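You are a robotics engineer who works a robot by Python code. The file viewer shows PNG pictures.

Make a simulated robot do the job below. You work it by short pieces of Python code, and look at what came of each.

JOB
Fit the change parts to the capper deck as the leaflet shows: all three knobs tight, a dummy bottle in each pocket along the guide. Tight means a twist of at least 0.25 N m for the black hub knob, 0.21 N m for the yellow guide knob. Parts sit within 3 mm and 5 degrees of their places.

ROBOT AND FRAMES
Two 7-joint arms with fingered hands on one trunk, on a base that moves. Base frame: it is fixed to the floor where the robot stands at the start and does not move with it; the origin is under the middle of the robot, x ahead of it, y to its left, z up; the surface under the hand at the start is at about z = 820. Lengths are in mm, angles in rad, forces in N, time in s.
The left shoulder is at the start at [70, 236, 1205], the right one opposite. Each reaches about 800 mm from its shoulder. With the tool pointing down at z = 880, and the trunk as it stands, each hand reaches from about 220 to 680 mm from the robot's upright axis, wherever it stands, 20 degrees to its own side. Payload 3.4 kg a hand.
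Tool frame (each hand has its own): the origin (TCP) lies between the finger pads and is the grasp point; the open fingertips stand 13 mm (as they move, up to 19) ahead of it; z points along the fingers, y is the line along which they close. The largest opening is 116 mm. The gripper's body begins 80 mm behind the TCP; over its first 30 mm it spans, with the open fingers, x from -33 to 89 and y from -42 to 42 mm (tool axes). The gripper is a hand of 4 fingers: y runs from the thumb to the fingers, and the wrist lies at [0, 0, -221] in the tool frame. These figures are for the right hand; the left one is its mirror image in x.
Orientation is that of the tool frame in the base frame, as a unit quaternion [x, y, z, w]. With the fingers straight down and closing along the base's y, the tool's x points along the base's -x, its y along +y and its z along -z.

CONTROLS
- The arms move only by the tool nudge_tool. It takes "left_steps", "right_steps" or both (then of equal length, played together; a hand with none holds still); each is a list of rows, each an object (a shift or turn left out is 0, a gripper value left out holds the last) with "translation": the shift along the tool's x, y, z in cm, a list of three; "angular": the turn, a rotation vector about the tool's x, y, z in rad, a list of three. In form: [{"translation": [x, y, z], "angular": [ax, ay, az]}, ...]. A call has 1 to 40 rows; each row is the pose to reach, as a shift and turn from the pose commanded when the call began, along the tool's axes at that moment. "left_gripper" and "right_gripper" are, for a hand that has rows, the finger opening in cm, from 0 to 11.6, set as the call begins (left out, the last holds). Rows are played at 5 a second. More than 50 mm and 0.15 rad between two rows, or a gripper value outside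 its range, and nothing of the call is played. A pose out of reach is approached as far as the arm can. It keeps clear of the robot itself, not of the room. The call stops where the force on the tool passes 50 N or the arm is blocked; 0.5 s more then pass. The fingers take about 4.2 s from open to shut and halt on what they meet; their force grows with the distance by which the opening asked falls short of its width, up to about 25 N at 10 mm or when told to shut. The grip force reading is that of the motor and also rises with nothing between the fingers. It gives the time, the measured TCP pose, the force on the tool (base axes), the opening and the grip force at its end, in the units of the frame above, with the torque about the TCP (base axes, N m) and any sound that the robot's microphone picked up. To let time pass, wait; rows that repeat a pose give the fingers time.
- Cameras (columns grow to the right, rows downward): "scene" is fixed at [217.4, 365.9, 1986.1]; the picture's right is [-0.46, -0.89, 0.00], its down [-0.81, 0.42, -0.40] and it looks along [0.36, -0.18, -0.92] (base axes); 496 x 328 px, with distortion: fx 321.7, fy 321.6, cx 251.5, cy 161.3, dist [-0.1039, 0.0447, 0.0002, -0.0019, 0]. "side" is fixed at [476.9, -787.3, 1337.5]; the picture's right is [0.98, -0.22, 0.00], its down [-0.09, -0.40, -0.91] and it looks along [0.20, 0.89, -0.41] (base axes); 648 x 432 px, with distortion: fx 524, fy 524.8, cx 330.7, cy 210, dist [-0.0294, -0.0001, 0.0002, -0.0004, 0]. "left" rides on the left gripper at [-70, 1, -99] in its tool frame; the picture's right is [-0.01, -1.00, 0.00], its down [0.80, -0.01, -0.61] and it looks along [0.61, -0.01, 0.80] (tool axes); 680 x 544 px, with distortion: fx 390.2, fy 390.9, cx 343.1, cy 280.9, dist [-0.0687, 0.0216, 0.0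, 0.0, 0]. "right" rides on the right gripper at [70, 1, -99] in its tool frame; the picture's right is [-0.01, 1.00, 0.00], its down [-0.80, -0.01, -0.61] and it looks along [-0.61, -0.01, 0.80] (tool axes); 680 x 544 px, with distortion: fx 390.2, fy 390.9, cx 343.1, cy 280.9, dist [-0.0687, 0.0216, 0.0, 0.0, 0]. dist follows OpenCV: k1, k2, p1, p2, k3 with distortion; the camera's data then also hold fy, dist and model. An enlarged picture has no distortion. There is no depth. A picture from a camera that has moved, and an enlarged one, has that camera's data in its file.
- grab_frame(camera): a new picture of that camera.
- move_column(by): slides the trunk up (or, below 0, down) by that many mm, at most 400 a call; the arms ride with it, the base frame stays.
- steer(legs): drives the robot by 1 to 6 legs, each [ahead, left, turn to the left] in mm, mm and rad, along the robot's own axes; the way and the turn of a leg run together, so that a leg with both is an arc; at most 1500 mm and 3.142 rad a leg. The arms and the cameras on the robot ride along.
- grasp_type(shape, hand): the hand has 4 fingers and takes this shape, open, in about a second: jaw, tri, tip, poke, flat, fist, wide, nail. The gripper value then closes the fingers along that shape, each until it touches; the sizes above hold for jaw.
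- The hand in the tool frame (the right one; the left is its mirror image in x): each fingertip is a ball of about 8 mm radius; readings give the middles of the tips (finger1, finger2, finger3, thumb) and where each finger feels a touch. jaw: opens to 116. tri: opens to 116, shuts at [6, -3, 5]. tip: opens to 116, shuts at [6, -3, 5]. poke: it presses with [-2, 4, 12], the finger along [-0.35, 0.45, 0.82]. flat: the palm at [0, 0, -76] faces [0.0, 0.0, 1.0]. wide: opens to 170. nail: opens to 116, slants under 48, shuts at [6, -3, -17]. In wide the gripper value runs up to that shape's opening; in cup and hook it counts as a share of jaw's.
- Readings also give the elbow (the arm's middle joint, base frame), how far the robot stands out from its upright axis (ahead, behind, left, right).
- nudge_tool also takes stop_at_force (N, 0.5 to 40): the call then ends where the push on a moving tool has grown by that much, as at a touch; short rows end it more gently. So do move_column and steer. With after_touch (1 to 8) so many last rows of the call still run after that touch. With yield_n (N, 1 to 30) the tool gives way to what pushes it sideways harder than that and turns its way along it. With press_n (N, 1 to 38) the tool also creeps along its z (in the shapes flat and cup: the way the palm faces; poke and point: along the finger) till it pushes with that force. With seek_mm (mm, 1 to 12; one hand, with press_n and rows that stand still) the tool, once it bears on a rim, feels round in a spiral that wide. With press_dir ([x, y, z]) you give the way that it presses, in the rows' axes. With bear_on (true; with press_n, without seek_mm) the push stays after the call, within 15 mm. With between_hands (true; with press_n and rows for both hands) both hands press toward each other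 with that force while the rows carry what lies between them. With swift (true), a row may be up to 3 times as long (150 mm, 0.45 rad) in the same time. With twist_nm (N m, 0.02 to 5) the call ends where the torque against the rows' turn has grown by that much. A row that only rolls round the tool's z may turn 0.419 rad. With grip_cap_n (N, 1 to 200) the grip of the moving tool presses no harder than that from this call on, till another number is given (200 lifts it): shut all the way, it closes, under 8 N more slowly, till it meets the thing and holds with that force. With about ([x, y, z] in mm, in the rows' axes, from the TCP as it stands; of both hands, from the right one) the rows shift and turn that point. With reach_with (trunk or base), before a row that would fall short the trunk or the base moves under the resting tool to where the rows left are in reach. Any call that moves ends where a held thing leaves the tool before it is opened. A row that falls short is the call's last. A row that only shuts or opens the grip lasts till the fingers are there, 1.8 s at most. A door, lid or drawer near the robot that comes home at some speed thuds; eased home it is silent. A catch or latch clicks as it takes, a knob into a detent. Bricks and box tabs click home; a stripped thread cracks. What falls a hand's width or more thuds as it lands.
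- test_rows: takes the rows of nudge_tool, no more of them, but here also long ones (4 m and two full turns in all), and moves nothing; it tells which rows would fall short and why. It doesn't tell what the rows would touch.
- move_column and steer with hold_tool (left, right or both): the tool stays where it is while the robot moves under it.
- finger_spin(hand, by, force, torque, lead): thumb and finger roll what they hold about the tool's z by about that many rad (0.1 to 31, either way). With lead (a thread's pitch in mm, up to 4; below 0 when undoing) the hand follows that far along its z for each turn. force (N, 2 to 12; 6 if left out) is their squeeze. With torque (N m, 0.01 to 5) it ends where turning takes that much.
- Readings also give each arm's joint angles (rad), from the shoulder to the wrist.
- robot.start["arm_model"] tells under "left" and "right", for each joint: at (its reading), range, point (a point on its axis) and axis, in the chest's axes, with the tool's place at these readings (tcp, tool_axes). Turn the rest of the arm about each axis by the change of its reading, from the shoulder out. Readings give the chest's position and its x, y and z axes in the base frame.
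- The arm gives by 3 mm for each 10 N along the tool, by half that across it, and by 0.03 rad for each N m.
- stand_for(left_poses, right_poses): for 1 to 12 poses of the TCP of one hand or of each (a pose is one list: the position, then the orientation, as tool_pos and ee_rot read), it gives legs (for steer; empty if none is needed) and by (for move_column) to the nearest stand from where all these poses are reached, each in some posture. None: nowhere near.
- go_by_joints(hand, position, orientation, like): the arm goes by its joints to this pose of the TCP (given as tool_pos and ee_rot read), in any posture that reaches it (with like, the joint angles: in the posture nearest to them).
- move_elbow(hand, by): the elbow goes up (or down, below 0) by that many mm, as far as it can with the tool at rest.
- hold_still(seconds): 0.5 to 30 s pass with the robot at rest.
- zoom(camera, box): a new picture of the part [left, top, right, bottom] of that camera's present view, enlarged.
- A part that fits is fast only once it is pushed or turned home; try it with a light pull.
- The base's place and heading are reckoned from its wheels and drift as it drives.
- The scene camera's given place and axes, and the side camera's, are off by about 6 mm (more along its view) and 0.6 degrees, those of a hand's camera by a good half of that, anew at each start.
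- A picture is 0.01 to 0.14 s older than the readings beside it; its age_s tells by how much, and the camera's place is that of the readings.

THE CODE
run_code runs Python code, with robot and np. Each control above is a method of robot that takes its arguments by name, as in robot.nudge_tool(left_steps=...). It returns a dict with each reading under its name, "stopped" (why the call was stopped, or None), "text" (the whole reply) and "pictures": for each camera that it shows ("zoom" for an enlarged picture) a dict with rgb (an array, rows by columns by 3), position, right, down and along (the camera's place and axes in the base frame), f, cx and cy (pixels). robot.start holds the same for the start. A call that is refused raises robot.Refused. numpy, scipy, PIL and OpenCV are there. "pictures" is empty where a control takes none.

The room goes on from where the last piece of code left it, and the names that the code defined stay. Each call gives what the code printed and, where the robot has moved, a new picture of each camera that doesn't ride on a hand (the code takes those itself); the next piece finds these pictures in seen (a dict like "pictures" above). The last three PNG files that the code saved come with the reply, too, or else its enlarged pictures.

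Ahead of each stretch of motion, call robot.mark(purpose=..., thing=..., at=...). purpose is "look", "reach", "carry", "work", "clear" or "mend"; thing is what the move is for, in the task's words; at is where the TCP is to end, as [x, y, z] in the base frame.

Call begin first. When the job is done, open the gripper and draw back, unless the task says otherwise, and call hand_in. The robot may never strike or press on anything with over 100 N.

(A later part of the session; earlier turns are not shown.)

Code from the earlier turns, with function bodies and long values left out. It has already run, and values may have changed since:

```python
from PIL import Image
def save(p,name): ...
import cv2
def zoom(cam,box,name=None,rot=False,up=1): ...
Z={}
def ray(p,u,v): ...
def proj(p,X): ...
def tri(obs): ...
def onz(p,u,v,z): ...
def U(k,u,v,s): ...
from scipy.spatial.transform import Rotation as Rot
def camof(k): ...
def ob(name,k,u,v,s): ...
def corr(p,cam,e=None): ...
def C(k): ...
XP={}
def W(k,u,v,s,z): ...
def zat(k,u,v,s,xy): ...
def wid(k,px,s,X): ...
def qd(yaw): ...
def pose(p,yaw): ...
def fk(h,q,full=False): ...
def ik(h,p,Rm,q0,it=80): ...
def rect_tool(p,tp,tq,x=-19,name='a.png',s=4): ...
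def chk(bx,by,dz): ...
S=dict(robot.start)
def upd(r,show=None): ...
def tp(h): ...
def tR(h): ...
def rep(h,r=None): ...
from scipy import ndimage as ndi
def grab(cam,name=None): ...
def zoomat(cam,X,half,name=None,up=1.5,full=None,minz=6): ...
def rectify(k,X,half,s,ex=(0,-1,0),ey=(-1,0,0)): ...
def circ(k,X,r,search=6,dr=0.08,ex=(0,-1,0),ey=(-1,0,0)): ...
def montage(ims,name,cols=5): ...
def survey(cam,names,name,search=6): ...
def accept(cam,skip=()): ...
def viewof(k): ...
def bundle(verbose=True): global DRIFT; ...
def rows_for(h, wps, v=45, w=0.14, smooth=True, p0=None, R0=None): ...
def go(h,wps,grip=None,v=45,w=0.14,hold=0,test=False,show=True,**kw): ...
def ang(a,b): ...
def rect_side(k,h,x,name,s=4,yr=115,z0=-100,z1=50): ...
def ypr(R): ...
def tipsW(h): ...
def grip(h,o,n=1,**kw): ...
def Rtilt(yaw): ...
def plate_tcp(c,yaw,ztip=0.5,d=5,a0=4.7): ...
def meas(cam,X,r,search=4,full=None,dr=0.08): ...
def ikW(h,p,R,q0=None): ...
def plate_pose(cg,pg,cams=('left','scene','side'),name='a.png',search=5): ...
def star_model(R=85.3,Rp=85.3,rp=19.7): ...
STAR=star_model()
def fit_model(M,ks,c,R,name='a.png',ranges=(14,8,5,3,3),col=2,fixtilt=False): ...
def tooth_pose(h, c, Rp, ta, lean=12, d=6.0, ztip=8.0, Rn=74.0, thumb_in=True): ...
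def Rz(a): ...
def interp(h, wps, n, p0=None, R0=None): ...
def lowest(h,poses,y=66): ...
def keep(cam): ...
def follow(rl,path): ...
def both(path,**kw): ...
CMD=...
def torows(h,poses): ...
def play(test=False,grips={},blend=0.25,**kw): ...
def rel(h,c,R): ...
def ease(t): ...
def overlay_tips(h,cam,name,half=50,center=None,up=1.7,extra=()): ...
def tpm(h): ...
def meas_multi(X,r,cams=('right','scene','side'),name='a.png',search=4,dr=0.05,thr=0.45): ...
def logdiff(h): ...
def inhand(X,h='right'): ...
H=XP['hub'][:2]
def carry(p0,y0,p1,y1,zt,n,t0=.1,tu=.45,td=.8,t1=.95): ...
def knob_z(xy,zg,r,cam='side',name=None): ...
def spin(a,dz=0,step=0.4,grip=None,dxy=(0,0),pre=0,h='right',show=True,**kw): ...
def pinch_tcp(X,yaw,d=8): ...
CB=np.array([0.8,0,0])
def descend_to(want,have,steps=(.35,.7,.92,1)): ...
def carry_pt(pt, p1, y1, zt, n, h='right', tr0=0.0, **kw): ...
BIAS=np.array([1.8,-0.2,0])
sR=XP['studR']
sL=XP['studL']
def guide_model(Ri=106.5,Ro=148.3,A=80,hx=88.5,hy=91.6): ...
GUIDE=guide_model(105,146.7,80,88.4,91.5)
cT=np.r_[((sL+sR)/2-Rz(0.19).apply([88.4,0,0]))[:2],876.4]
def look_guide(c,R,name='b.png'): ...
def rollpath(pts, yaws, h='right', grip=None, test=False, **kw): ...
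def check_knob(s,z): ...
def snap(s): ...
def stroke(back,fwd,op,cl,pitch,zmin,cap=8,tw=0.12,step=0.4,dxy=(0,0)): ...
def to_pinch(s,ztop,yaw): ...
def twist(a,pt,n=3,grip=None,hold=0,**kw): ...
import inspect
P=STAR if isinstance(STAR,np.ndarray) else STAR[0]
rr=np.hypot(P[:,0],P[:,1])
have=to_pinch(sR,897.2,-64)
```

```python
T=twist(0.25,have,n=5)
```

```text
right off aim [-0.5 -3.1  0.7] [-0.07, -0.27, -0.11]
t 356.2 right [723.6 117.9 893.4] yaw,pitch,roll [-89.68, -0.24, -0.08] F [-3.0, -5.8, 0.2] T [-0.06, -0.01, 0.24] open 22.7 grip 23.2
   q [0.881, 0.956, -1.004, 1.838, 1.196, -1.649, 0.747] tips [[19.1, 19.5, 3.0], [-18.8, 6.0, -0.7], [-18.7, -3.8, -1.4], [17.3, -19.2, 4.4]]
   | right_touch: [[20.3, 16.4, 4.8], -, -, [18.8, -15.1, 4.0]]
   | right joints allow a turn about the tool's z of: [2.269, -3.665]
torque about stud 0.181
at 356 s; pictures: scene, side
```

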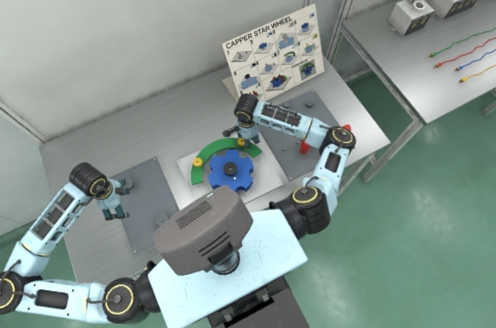

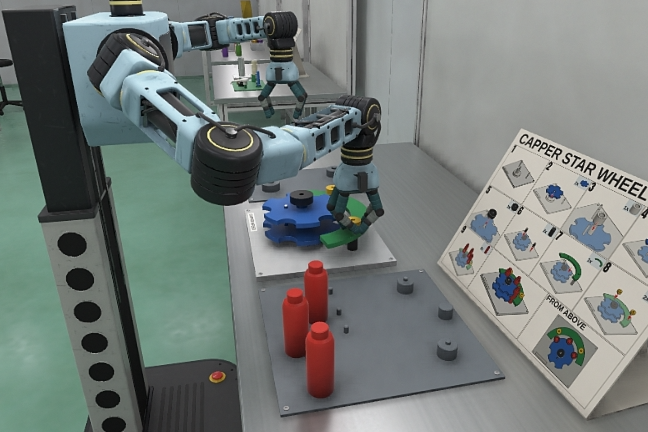

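```python
old=np.array(Image.open('a.png').convert('RGB'))
m=meas_multi(np.r_[sR[:2],897.2],16.05,cams=('right','side')); print(inhand(m['right'][0])-CB)
new=np.array(Image.open('a.png').convert('RGB'))
def enh(im):
    g=np.log(im[...,:2].astype(float).sum(2)+5); d=ndi.gaussian_filter(g,1.5)-ndi.gaussian_filter(g,14)
    return np.repeat(np.clip(128+d*2500,0,255).astype('uint8')[...,None],3,2)
Image.fromarray(np.vstack([np.hstack([old,new]),np.hstack([enh(old),enh(new)])])).save('c.png')
print(S['right_ft_force'],S['right_wrist_torque'])
```

```text
right [722.  140.8 897.2] 16.06 1.23
side [722.7 140.7 897.2] 16.13 0.7
[21.8  0.3 -4.4]
[-3.0, -5.8, 0.2] [-0.06, -0.01, 0.24]
at 356 s; pictures: a.png, c.png
```

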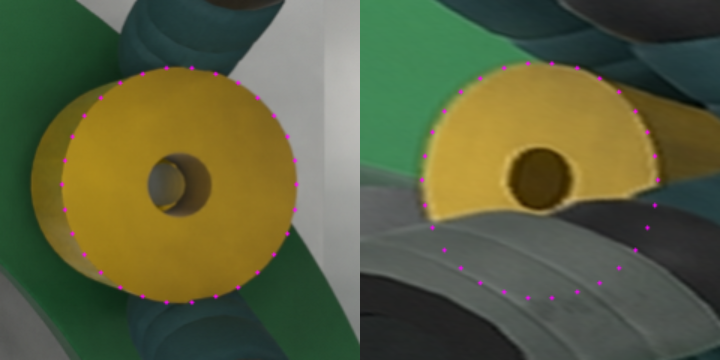

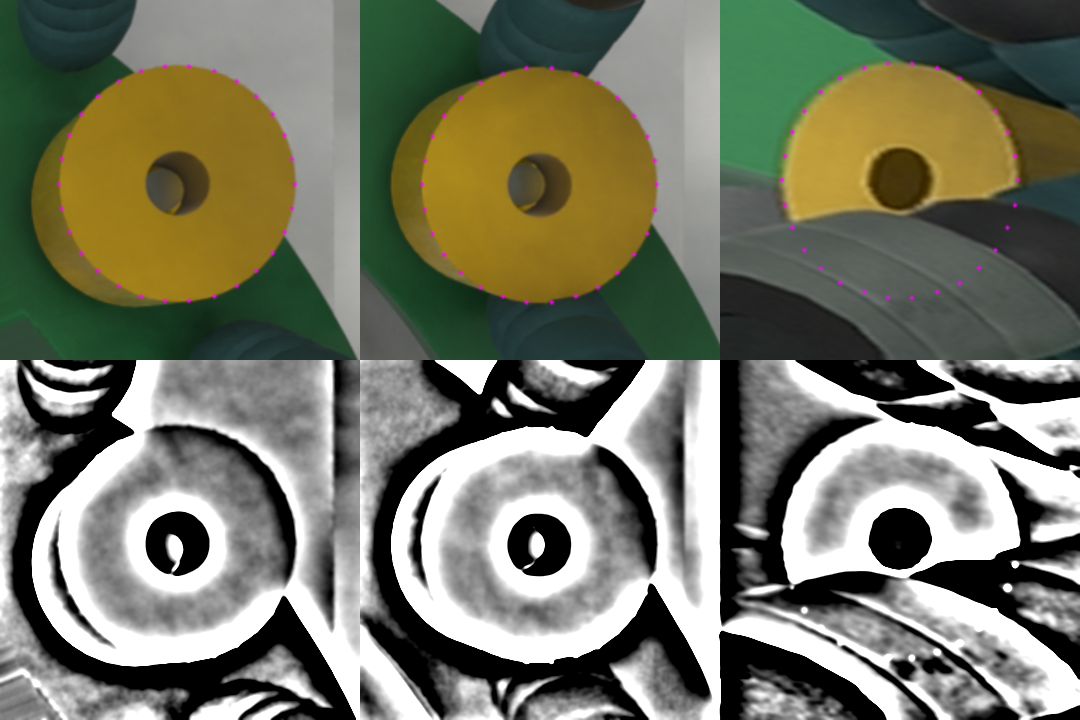

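```python
def polar(im):
    im=im[:,:360].astype(float)
    mk=(im[...,0]>200)&(im[...,2]>150)&(im[...,1]<110)
    ys,xs=np.nonzero(mk); A=np.c_[2*xs,2*ys,np.ones(len(xs))]; s=np.linalg.lstsq(A,xs**2+ys**2,rcond=None)[0]; cx,cy=s[:2]; r=np.sqrt(s[2]+cx*cx+cy*cy)
    g=np.log(im[...,:2].sum(2)+5); Y,X=np.mgrid[:360,:360]; rr=np.hypot(X-cx,Y-cy); w=((rr>r*.33)&(rr<r*.93)).astype(float)
    d=ndi.gaussian_filter(g*w,1.5)/(ndi.gaussian_filter(w,1.5)+1e-6)-ndi.gaussian_filter(g*w,9)/(ndi.gaussian_filter(w,9)+1e-6)
    th=np.radians(np.arange(360)); rs=np.linspace(.38,.88,50)*r
    Pp=ndi.map_coordinates(d,[cy+rs[:,None]*np.sin(th),cx+rs[:,None]*np.cos(th)],order=1)
    return Pp-Pp.mean(1,keepdims=True)
def turned(a,b):
    A,B=polar(a),polar(b); c=np.array([(A*np.roll(B,-k,1)).sum() for k in range(-180,180)])/np.sqrt((A*A).sum()*(B*B).sum())
    j=np.argsort(-c)[:4]; print('turned cw deg',j-180,np.round(c[j],2),'at 0',round(c[180],2)); return A,B
A,B=turned(old,new)
Image.fromarray(cv2.resize(np.clip(128+np.vstack([A,B])*6000,0,255).astype('uint8'),None,fx=3,fy=3)).save('c.png')
```

```text
turned cw deg [-168 -167 -169 -166] [0.1 0.1 0.1 0.1] at 0 -0.06
at 356 s; pictures: c.png
```

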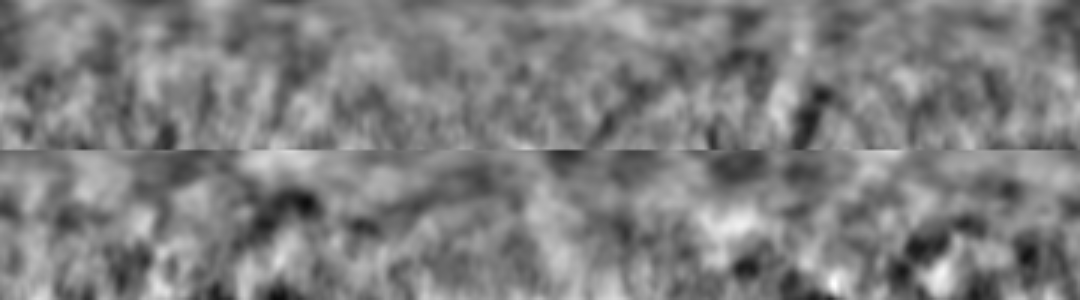

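```python
g=robot.grab_frame(camera='side'); print([k for k in g.keys()])
r=robot.hold_still(seconds=0.5); print(r['right_ft_force'],r['right_wrist_torque']); print(r['text'][:1500])
ims=[]; snap(sR); montage(ims,'c.png')
```

```text
['stopped', 'text', 'taken', 'pictures']
[-2.9, -5.9, 0.4] [-0.06, -0.02, 0.33]
time: 356.7
left_tool_pos: [649.1, 599.3, 1014.2]
left_ee_rot: [-0.572, 0.82, 0.0, -0.001]
left_ft_force: [-0.2, -0.2, -1.0]
left_mean force: [0.18, -0.12, 0.19]
left_wrist_torque: [0.02, -0.04, -0.02]
left_opening: 58.6
left_gripper_force: 0.0
left_shape: wide
left_fingertips: [[-19.6, 38.4, 5.3], [18.8, 37.0, 5.2], [19.5, -36.6, 4.9], [-19.1, -37.1, 3.7]]
left_joint angles: [1.471, 1.141, -1.358, 2.21, -1.531, 1.691, 0.717]
left_elbow: [478.4, 852.3, 1195.4]
right_tool_pos: [723.6, 117.4, 893.3]
right_ee_rot: [0.705, 0.709, -0.001, 0.002]
right_ft_force: [-2.9, -5.9, 0.4]
right_mean force: [-3.85, -6.26, 0.09]
right_wrist_torque: [-0.06, -0.02, 0.33]
right_opening: 22.7
right_gripper_force: 22.9
right_shape: tip
right_fingertips: [[19.1, 19.5, 3.0], [-18.8, 6.0, -0.7], [-18.7, -3.8, -1.4], [18.1, -18.4, 3.7]]
right_touch: [[20.5, 15.5, 3.7], -, -, [20.2, -14.6, 3.9]]
right_joint angles: [0.883, 0.956, -1.004, 1.838, 1.196, -1.649, 0.745]
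right_elbow: [482.5, -67.6, 1102.8]
trunk travel left (down, up): [-711.0, 229.0]
robot x, y, heading: [270.7, 379.8, -0.002]
stands out: [516.0, 263.0, 538.0, 522.0]
chest position: [269.2, 378.3, 1204.5]
chest axes: [[1.0, -0.0042, -0.0018], [0.0042, 1.0, 0.0013], [0.0018, -0.0013, 1.0]]
at 357 s; pictures: scene, side, c.png
```

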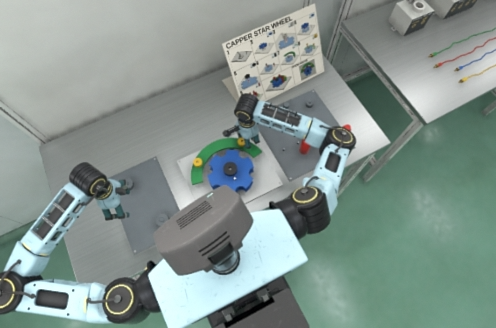

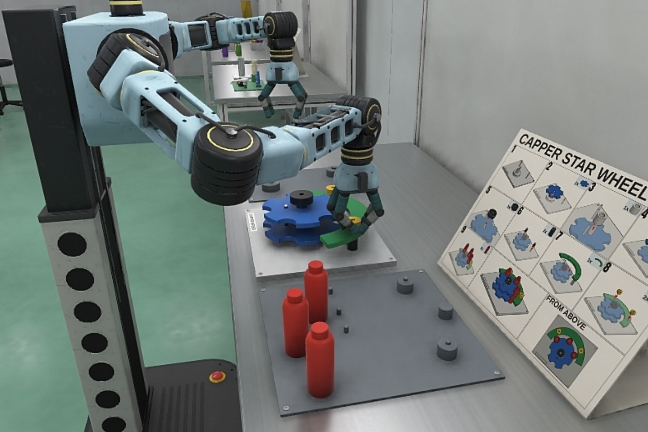

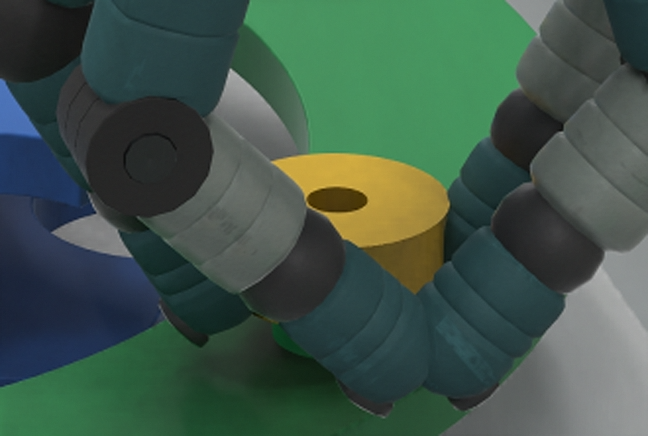

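```python
def flank(cam,s,ztop=897.2,r=16.05):
    m=meas(cam,np.r_[s[:2],ztop],r,4,dr=0.02); c=m[0]
    acc=[]
    for i in range(4):
        k=zoomat(cam,c-[0,0,6],20,minz=14); p=C(k); im=np.asarray(Z[k]['rgb']).astype(float)
        th=np.radians(np.arange(0,360,0.5)); zs=np.linspace(0.5,13.5,60)
        X=np.stack([c[0]+r*np.cos(th)[None]+0*zs[:,None],c[1]+r*np.sin(th)[None]+0*zs[:,None],ztop-zs[:,None]+0*th[None]],-1)
        uv=proj(p,X.reshape(-1,3)).reshape(len(zs),len(th),2)
        out=np.stack([ndi.map_coordinates(im[...,j],[uv[...,1],uv[...,0]],order=1) for j in range(3)],-1)
        d=p['position'][:2]-c[:2]; vis=(np.cos(th)*d[0]+np.sin(th)*d[1])>r*1.3
        acc.append(out*vis[None,:,None])
    return np.mean(acc,0)
def showfl(fs,name='c.png'):
    rows=[]
    for f in fs:
        g=np.log(f[...,:2].sum(2)+5); d=ndi.gaussian_filter(g,(1.5,1))-ndi.gaussian_filter(g,(1.5,12))
        rows+= [np.clip(f*1.6,0,255).astype('uint8'),np.repeat(np.clip(128+d*2500,0,255).astype('uint8')[...,None],3,2)]
    Image.fromarray(cv2.resize(np.vstack(rows),None,fx=1.6,fy=1.6)).save(name)
fl=[flank('right',sR),flank('side',sR)]; showfl(fl)
zoomat('right',np.r_[sR[:2],891],20,'b.png',minz=14);
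```

```text
at 357 s; pictures: c.png, b.png
```

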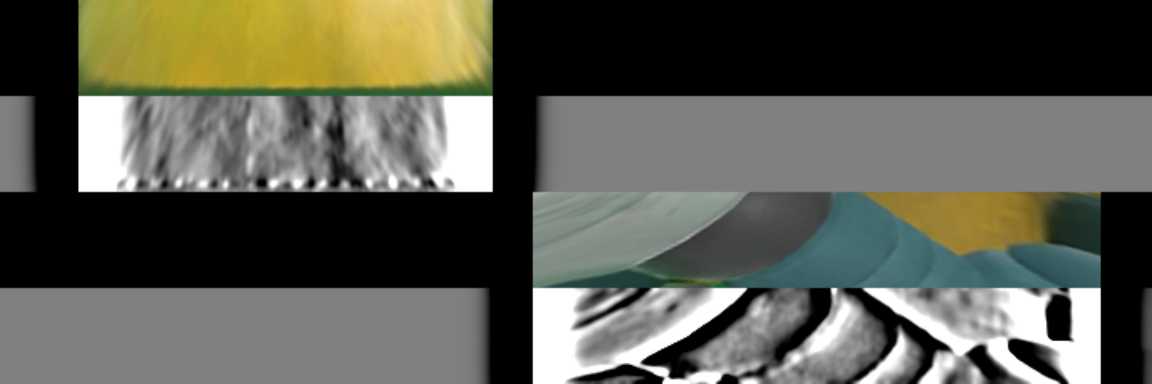

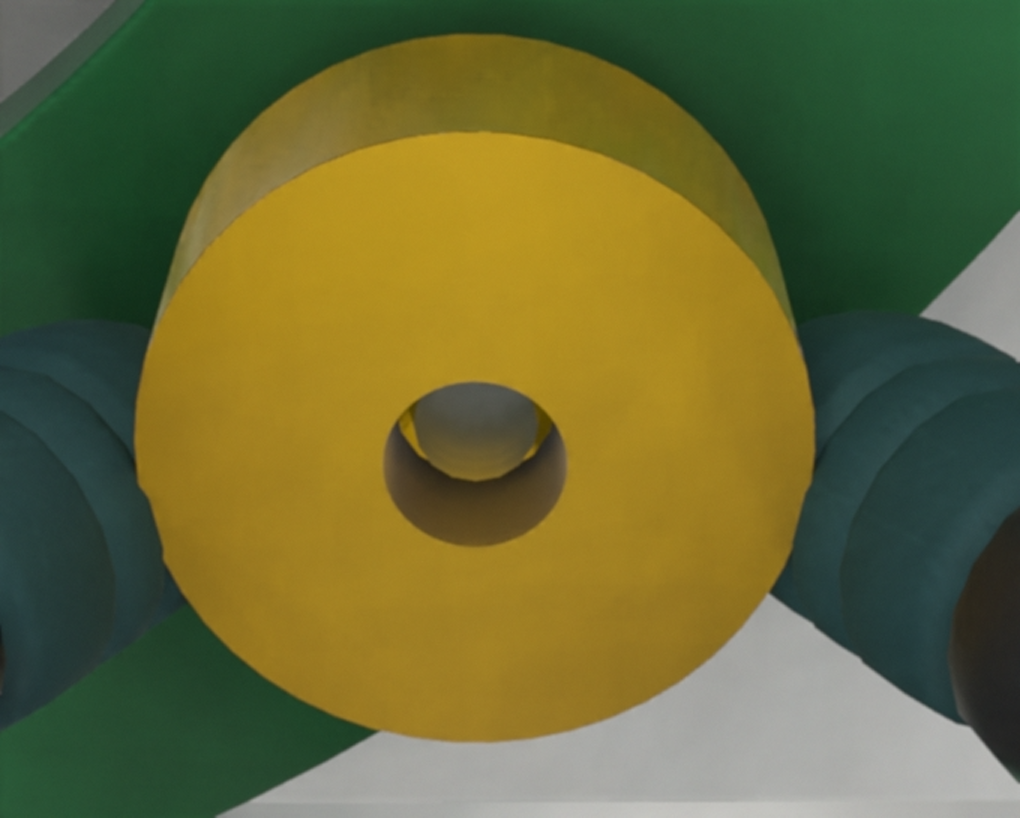

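```python
def twist2(a,pt,shift=(0,0,0),n=4,**kw):
    p0,R0=CMD['right']; pt=np.array([pt[0],pt[1],0.]); c=p0+R0.apply(pt); path=[]
    for i in range(1,n+1):
        R=R0*Rot.from_rotvec([0,0,a*i/n]); path.append((c+np.array(shift)*min(1,2*i/n)-R.apply(pt),R))
    r=play(right=path,blend=0,**kw)
    T=np.array(S['right_wrist_torque'])-np.cross(tR('right').apply(pt)/1000,S['right_ft_force']); print('torque about stud %.3f'%T[2]); return T[2]
T=twist2(0.2,[21,0.3],shift=(-0.4,0,0),grip_cap_n=200)
fl.append(flank('right',sR)); showfl([fl[0],fl[-1]])
m=meas_multi(np.r_[sR[:2],897.2],16.05,cams=('right',),name=None); print(inhand(m['right'][0])-CB)
zoomat('right',np.r_[sR[:2],891],20,'b.png',minz=14);
```

```text
right off aim [-0.2 -2.1  1.1] [-0.31, 0.0, -0.21]
t 358.2 right [719.3 119.4 893.8] yaw,pitch,roll [-101.03, 0.03, -0.32] F [-2.9, -7.3, -0.3] T [-0.05, 0.0, 0.32] open 22.6 grip 24.9
   q [0.874, 0.974, -1.005, 1.862, 1.201, -1.635, 0.953] tips [[19.1, 19.5, 3.0], [-18.8, 6.0, -0.7], [-18.7, -3.8, -1.4], [18.1, -18.4, 3.7]]
   | right_touch: [[19.2, 15.3, 3.8], -, -, [20.2, -14.8, 3.5]]
   | right joints allow a turn about the tool's z of: [2.094, -4.014]
torque about stud 0.292
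right [722.6 141.8 897.2] 16.08 1.28
[23.   0.4 -4.5]
at 358 s; pictures: scene, side, c.png, b.png
```

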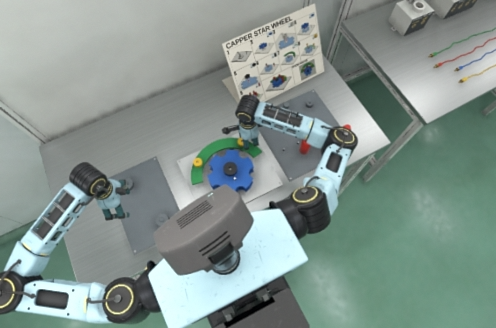

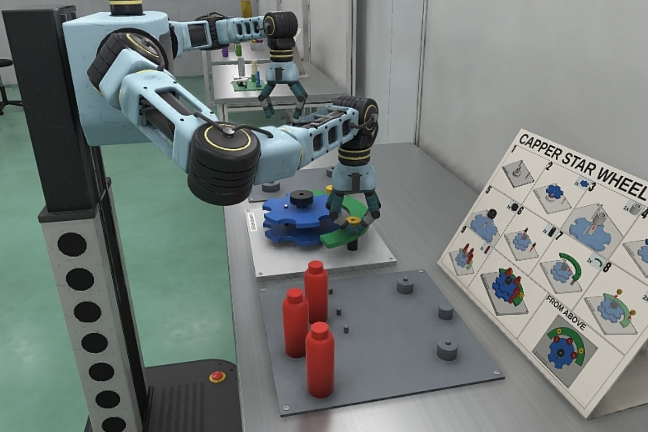

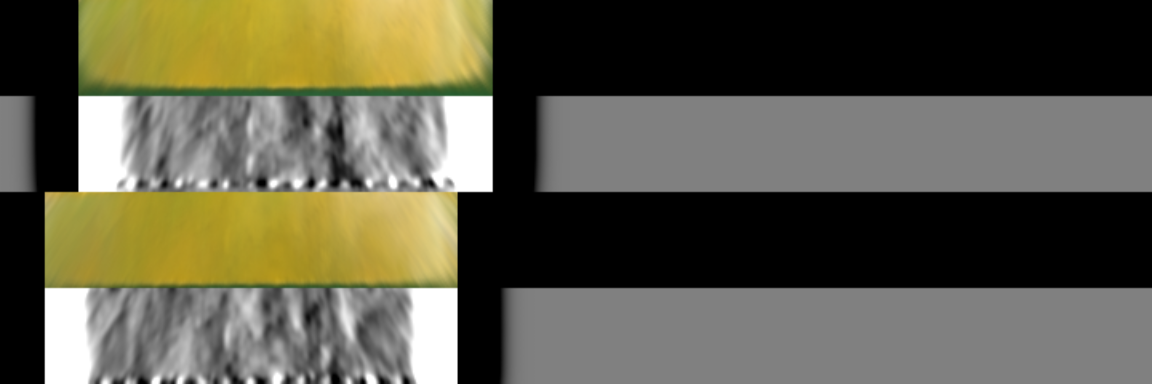

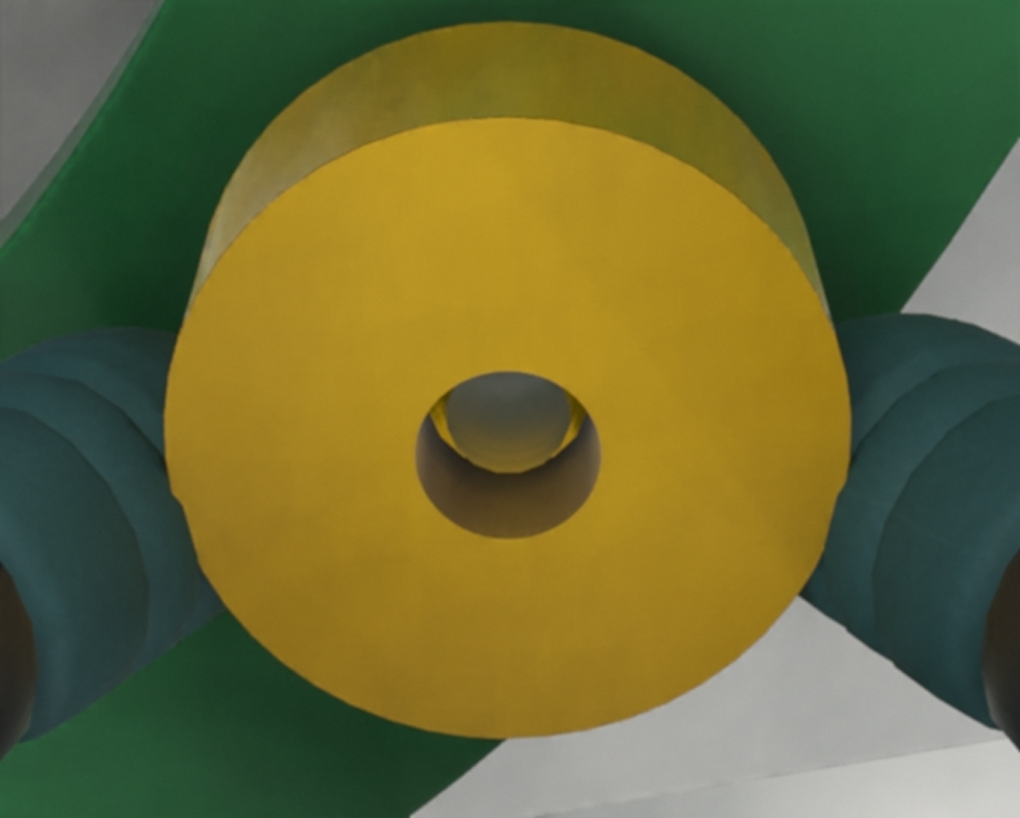

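```python
def flshift(a,b,lo,hi):
    def pr(f):
        g=np.log(f[8:48,:,:2].sum(2)+5); d=ndi.gaussian_filter(g,(1.5,1))-ndi.gaussian_filter(g,(1.5,8)); return d
    A,B=pr(a),pr(b); i=np.arange(int(lo*2),int(hi*2))%720; ks=np.arange(-10,50)
    c=[np.corrcoef(A[:,i].ravel(),B[:,(i-k)%720].ravel())[0,1] for k in ks]; j=np.argmax(c); print('knob turned cw',ks[j]/2,'deg corr',round(c[j],2))
flshift(fl[0],fl[-1],55,125)
def meanT(pt,n=3):
    Ts=[S['right_wrist_torque'][2]];Fs=[]
    for i in range(n):
        r=robot.hold_still(seconds=0.5); Ts.append(r['right_wrist_torque'][2]); Fs.append(r['right_mean force'])
    F=np.mean(Fs,0); t=np.mean(Ts)-np.cross(tR('right').apply([pt[0],pt[1],0])/1000,F)[2]; print(Ts,F,'mean torque about stud %.3f'%t)
T=twist2(0.22,[22,0.3],shift=tR('right').apply([0.8,0,0]))
fl.append(flank('right',sR)); showfl([fl[-2],fl[-1]]); flshift(fl[-2],fl[-1],45,112)
m=meas_multi(np.r_[sR[:2],897.2],16.05,cams=('right',),name=None); hv=inhand(m['right'][0])-CB; print(hv)
meanT(hv,2)
```

```text
knob turned cw 7.0 deg corr 0.5
right off aim [-1.4 -3.9  0.6] [-0.38, -0.28, -0.44]
t 359.6 right [713.7 119.9 893.3] yaw,pitch,roll [-113.41, -0.25, -0.38] F [-4.1, -8.6, -0.2] T [-0.02, 0.02, 0.38] open 22.6 grip 24.5
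   q [0.852, 0.974, -0.984, 1.883, 1.189, -1.651, 1.182] tips [[19.1, 19.5, 3.0], [-18.8, 6.0, -0.7], [-18.7, -3.8, -1.4], [18.1, -18.4, 3.7]]
   | right_touch: [[18.4, 15.4, 4.1], -, -, [20.6, -14.4, 4.3]]
   | right joints allow a turn about the tool's z of: [1.92, -4.189]
torque about stud 0.375
knob turned cw 9.5 deg corr 0.36
right [722.2 141.1 897.2] 15.91 1.28
[23.9  0.  -5.5]
[0.38, 0.41, 0.4] [-3.4 -9.1  0.2] mean torque about stud 0.410
at 361 s; pictures: scene, side, c.png
```

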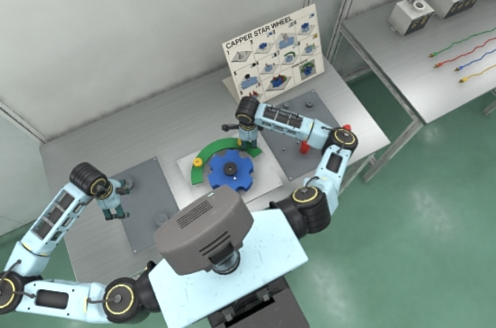

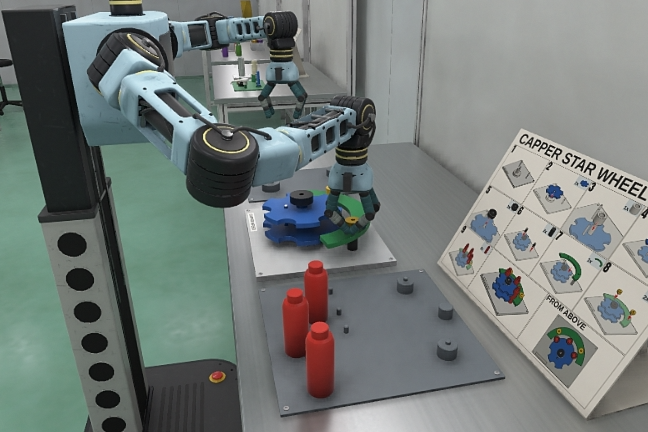

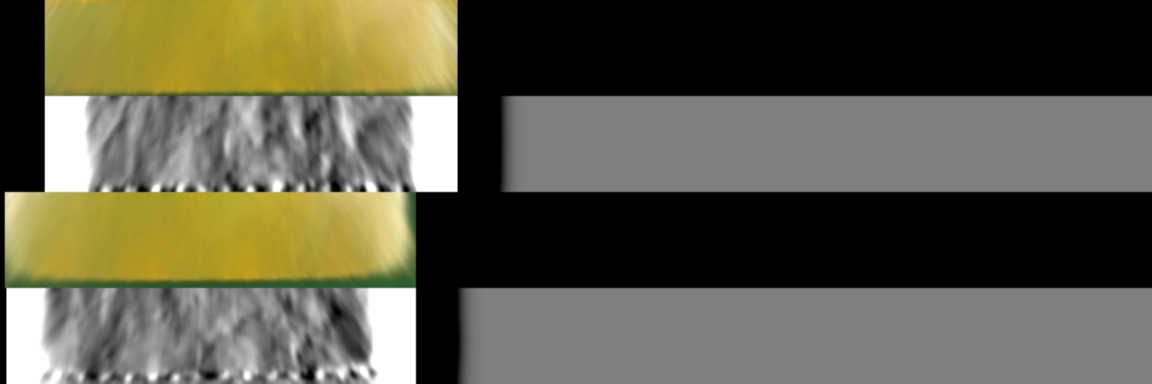

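```python
p0,R0=CMD['right']; y0=ypr(R0)[0]; y1=32
R1=qd(np.radians(y1)); pg=np.r_[sL[:2],897.3]-R1.apply([18.0,0,-2.5])+BIAS
ph=pg+[0,0,24]
path=[(p0,R0),(p0+[0,0,10],R0)]+carry(p0+[0,0,24],y0,ph,y1,935,18,t0=.03,tu=.3,td=.75,t1=.97)
print(len(path),pg)
ok=play(right=path,test=True)
if ok:
    robot.mark(purpose='reach',thing='left yellow guide knob',at=pg.tolist())
    play(right=path,grips={'right':43})
    m=meas_multi(np.r_[sL[:2],897.3],16.05,cams=('right',)); have=inhand(m['right'][0]); print(have-CB)
    grab('right','b.png')
```

```text
20 [739.2 333.  894.8]
every row is in reach
right off aim [1.  0.1 1.7] [0.39, -0.13, 0.2]
t 367.8 right [740.2 333.1 920.5] yaw,pitch,roll [31.8, -0.13, 0.39] F [-0.1, 0.5, -0.2] T [0.03, 0.01, 0.01] open 44.2 grip 0.1
   q [1.197, 0.37, -1.309, 1.583, 1.215, -1.688, -0.986] tips [[18.8, 30.3, 3.7], [-18.0, 30.2, 4.3], [-19.4, -29.4, 4.0], [19.2, -29.2, 4.1]]
   | right joints allow a turn about the tool's z of: [4.189, -1.92]
right [721.8 323.4 897.3] 16.04 1.24
[18.7  1.  21.5]
at 368 s; pictures: scene, side, a.png, b.png
```

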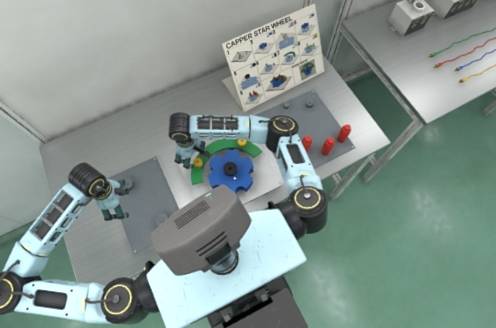

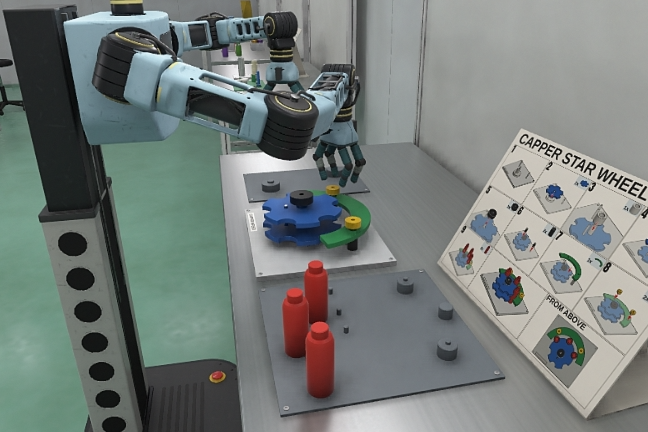

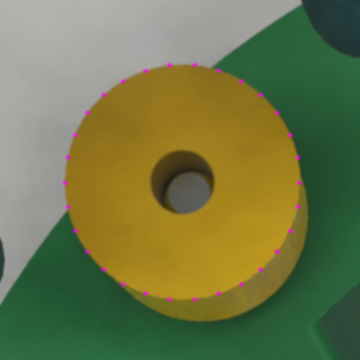

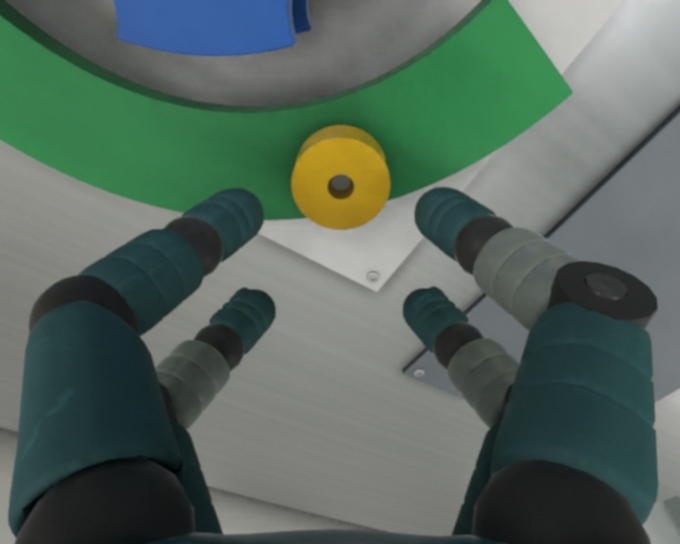

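```python
descend_to([18.2,0.3,-2.8],have)
m=meas_multi(np.r_[sL[:2],897.3],16.05,cams=('right',),name=None); have=inhand(m['right'][0])-CB; print(have)
fl=[flank('right',sL,897.3)]
if abs(have[0]-18.4)<2 and abs(have[1])<2.5:
    robot.mark(purpose='work',thing='left yellow guide knob',at=tp('right').tolist())
    T=twist(0.3,have,n=6,grip=5,grip_cap_n=200)
    fl.append(flank('right',sL,897.3)); showfl(fl); flshift(fl[0],fl[1],180,240)
    m=meas_multi(np.r_[sL[:2],897.3],16.05,cams=('right',),name=None); hv=inhand(m['right'][0])-CB; print(hv)
    meanT(hv,1)
```

```text
right off aim [-0.2 -1.2 -0.7] [0.15, -0.02, 0.01]
t 368.9 right [738.6 332.1 894.2] yaw,pitch,roll [31.94, -0.05, 0.25] F [-0.2, -0.1, 0.2] T [0.0, 0.0, -0.02] open 44.2 grip 0.0
   q [1.161, 0.368, -1.333, 1.562, 1.18, -1.644, -0.998] tips [[18.8, 30.3, 3.7], [-18.0, 30.2, 4.3], [-19.4, -29.4, 4.0], [19.2, -29.2, 4.1]]
   | right joints allow a turn about the tool's z of: [4.189, -1.92]
right [721.6 322.7 897.3] 16.05 1.31
[18.1  0.5 -3. ]
right off aim [-0.6 -0.9 -0.8] [-0.01, 0.09, -0.53]
t 371.6 right [740.1 327.1 893.9] yaw,pitch,roll [15.29, 0.02, 0.11] F [-0.2, -0.1, 0.1] T [0.05, 0.0, 0.39] open 23.1 grip 25.5
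   q [1.133, 0.375, -1.297, 1.562, 1.161, -1.662, -0.731] tips [[19.5, 20.4, 3.5], [-19.5, 3.5, -1.5], [-18.7, -5.1, -0.3], [16.7, -19.1, 3.5]]
   | right_touch: [[18.5, 17.1, 4.2], -, -, [18.2, -13.8, 4.9]]
   | right joints allow a turn about the tool's z of: [4.014, -2.269]
torque about stud 0.389
knob turned cw 6.0 deg corr 0.3
right [720.2 322.8 897.3] 16.05 1.13
[17.9  1.2 -3. ]
[0.39, 0.35] [ 0.3 -1.2 -0.2] mean torque about stud 0.347
at 372 s; pictures: scene, side, c.png
```

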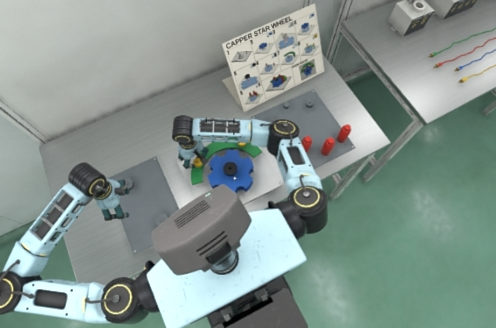

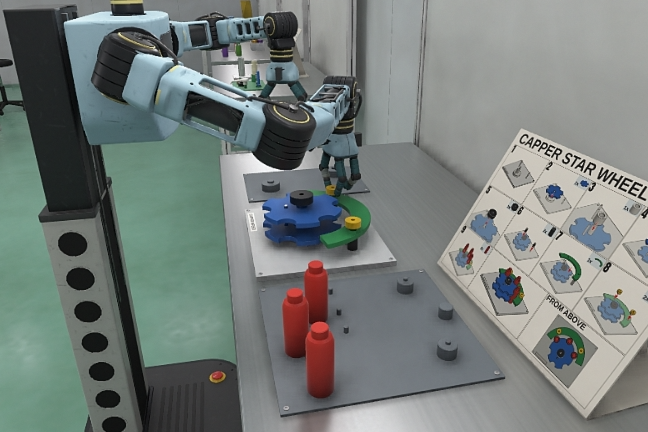

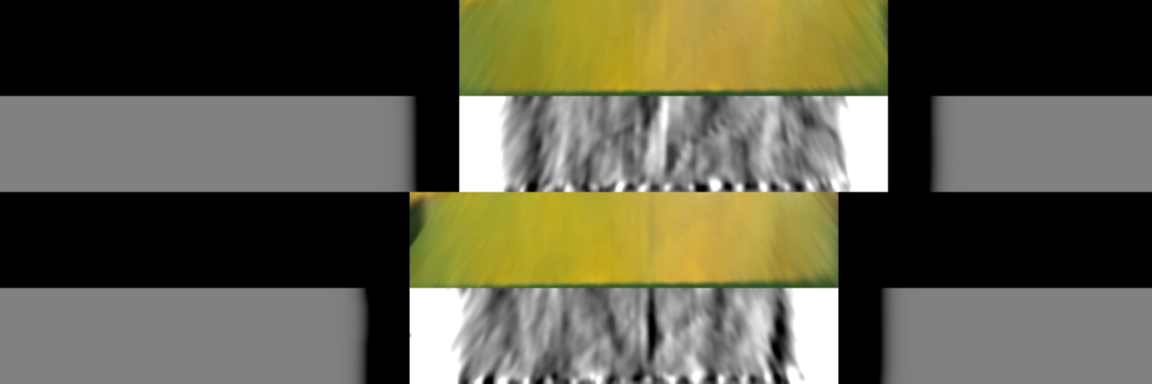

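```python
print({k:XP[k] for k in ('bot1','bot2','bot3')})
out=[]
for b in ('bot1','bot2','bot3'):
    m=meas_multi(np.r_[XP[b][:2],929.2],11.5,cams=('scene','side'),search=8,name=None,dr=0.08); out+= [cv2.resize(m[c][3],(300,300)) for c in m]
montage(out,'a.png')
zoomat('side',np.r_[XP['bot3'][:2],880],70,'b.png')
ks=zoomat('side',np.r_[H[:2],890]+[30,0,0],95); kc=zoomat('scene',np.r_[H[:2],890]+[30,0,0],120)
cS,RS=fit_model(STAR,[ks,kc],np.r_[H[:2],896.2],Rz(179.5),'c.png',col=2,fixtilt=True)
```

```text
{'bot1': array([606.4, -73.3, 929.2]), 'bot2': array([ 561.9, -146.8,  929.1]), 'bot3': array([ 580.6, -234.8,  929.1])}
scene [605.5 -73.1 929.2] 11.7 0.57
side [606.1 -74.6 929.2] 11.88 1.12
fixed (array([606.1, -73.4, 928.4]), [0.3, 0.3])
scene [ 561.3 -146.3  929.2] 11.74 0.54
side [ 561.8 -148.3  929.2] 11.86 0.94
fixed (array([ 561.8, -146.8,  928.2]), [0.2, 0.2])
scene [ 580.  -234.4  929.2] 11.67 0.79
side [ 580.4 -236.1  929.2] 11.86 1.23
fixed (array([ 580.5, -234.9,  928.3]), [0.2, 0.2])
centre [634.3 231.5 896.1] tilt 0.0 toward 99 angle 178.9 n [232, 239] med px 0.49
at 372 s; pictures: a.png, b.png, c.png
```

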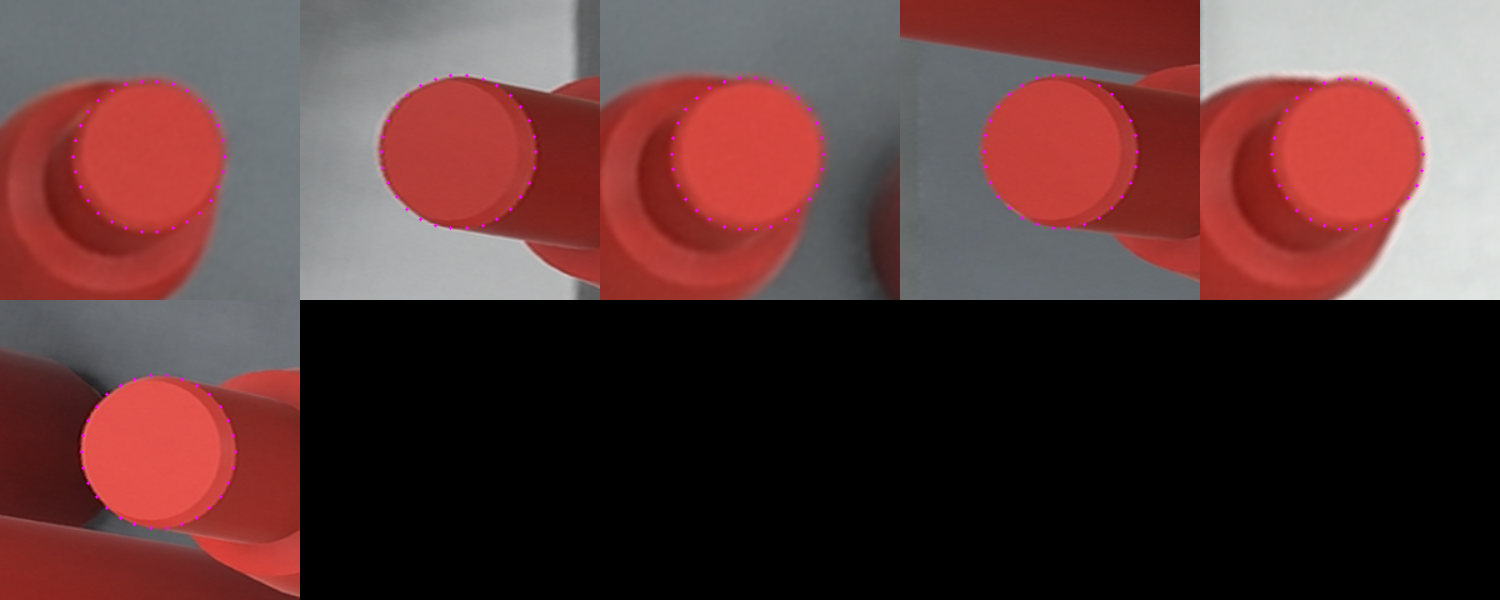

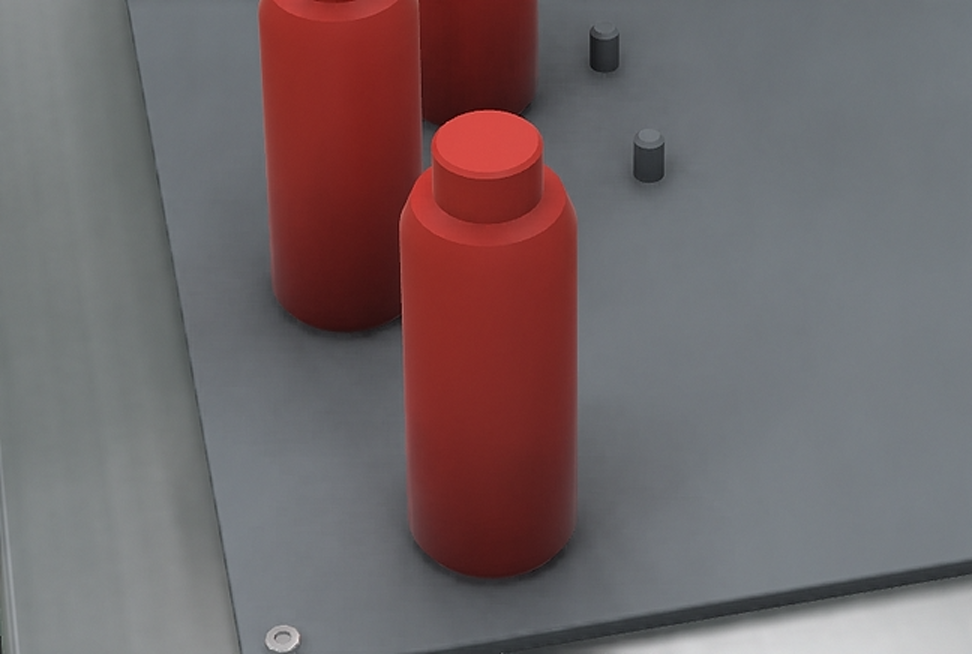

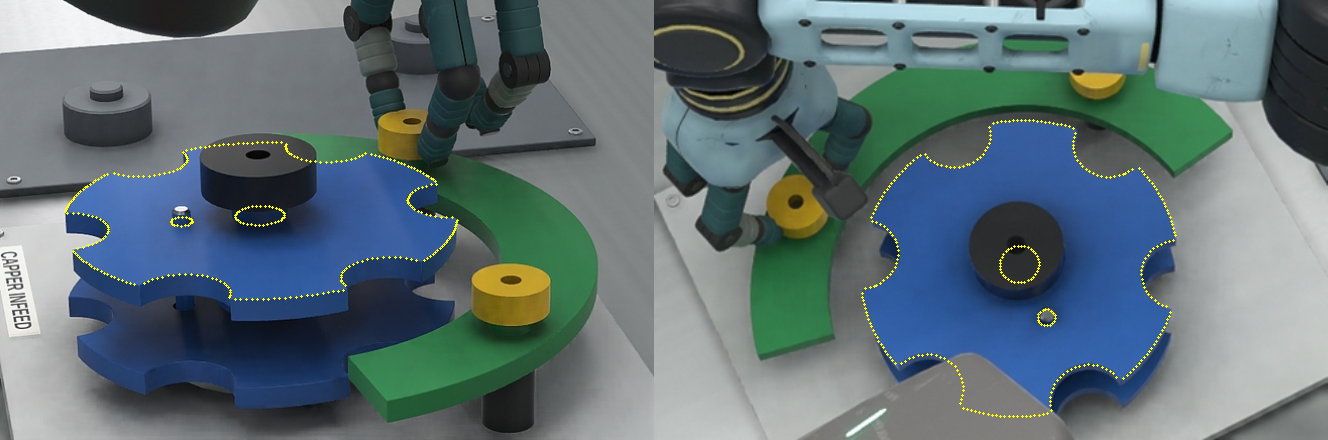

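```python
B3=np.array([580.5,-234.9,929.2])
k=zoomat('side',np.r_[B3[:2],880],70); p=C(k); im=np.asarray(Z[k]['rgb']).astype(float)
d=B3[:2]-p['position'][:2]; d/=np.linalg.norm(d); e=np.array([d[1],-d[0],0])
red=im[...,0]/(im.sum(2)+1)
prof=[]
for z in np.arange(928,820,-2.):
    s=np.arange(8,24,.05); uv=proj(p,np.r_[B3[:2],z]+s[:,None]*e); pr=ndi.map_coordinates(ndi.gaussian_filter(im[...,1],0.7),[uv[:,1],uv[:,0]],order=1); prof.append((z,round(s[np.argmax(np.gradient(ndi.gaussian_filter1d(pr,2)))],1)))
print([(float(a),float(b)) for a,b in prof])
ks=zoomat('side',np.r_[H[:2],870]+[20,0,0],80); p=C(ks); im=np.asarray(Z[ks]['rgb']).astype('uint8'); im=cv2.resize(np.clip(im*1.5,0,255).astype('uint8'),None,fx=2,fy=2)
Fb=ndi.gaussian_filter(np.asarray(Z[ks]['rgb']).astype(float)[...,2],0.8)
best=[]
for z in np.arange(845,866,.5):
  for a in np.arange(177,183,.25):
    X=Rz(a).apply(STAR[0])+np.r_[H[:2],z]; N=Rz(a).apply(STAR[1]); sel=(X[:,1]<H[1]-30)&(np.hypot(STAR[0][:,0],STAR[0][:,1])>60)&(X[:,0]<H[0]+5)
    u1=proj(p,X[sel]-N[sel]*.7);u2=proj(p,X[sel]+N[sel]*.7)
    best.append((np.mean(np.sqrt(np.abs(ndi.map_coordinates(Fb,[u1[:,1],u1[:,0]],order=1)-ndi.map_coordinates(Fb,[u2[:,1],u2[:,0]],order=1)))),z,a))
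best.sort(reverse=True); print(np.round(best[:4],2))
_,z,a=best[0]
for u,v in proj(p,Rz(a).apply(STAR[0])+np.r_[H[:2],z]): cv2.circle(im,(int((u+.5)*2),int((v+.5)*2)),1,(255,255,0),-1)
Image.fromarray(im).save('b.png')
kc=zoomat('scene',np.r_[H[:2],890]+[50,0,0],130); ks=zoomat('side',np.r_[H[:2],880]+[70,0,0],95)
cG2,RG2=fit_model(GUIDE,[ks,kc],cT,Rz(0.2),'c.png',col=1,fixtilt=True); print(cT, np.hypot(GUIDE[0][:,0],GUIDE[0][:,1]).min())
```

```text
[(928.0, 11.9), (926.0, 11.7), (924.0, 11.6), (922.0, 11.6), (920.0, 11.6), (918.0, 15.9), (916.0, 16.6), (914.0, 17.2), (912.0, 17.9), (910.0, 18.6), (908.0, 18.9), (906.0, 19.2), (904.0, 19.1), (902.0, 19.2), (900.0, 19.2), (898.0, 19.2), (896.0, 19.2), (894.0, 19.2), (892.0, 19.2), (890.0, 19.2), (888.0, 19.2), (886.0, 19.2), (884.0, 19.2), (882.0, 19.2), (880.0, 19.2), (878.0, 19.2), (876.0, 19.2), (874.0, 19.2), (872.0, 19.2), (870.0, 19.2), (868.0, 19.2), (866.0, 19.2), (864.0, 19.2), (862.0, 19.2), (860.0, 19.2), (858.0, 19.2), (856.0, 19.1), (854.0, 19.2), (852.0, 19.2), (850.0, 19.2), (848.0, 19.2), (846.0, 19.2), (844.0, 19.2), (842.0, 18.5), (840.0, 19.2), (838.0, 19.2), (836.0, 18.3), (834.0, 19.2), (832.0, 18.2), (830.0, 18.2), (828.0, 18.2), (826.0, 17.5), (824.0, 17.9), (822.0, 17.8)]
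[[  5.1 846.5 179.2]
 [  5.1 846.5 179.5]
 [  5.  846.5 179. ]
 [  5.  846.5 179.8]]
centre [634.1 232.3 876. ] tilt 0.0 toward -100 angle 0.0 n [138, 155] med px 0.25
[634.  231.9 876.4] 104.99999999999999
at 372 s; pictures: b.png, c.png
```

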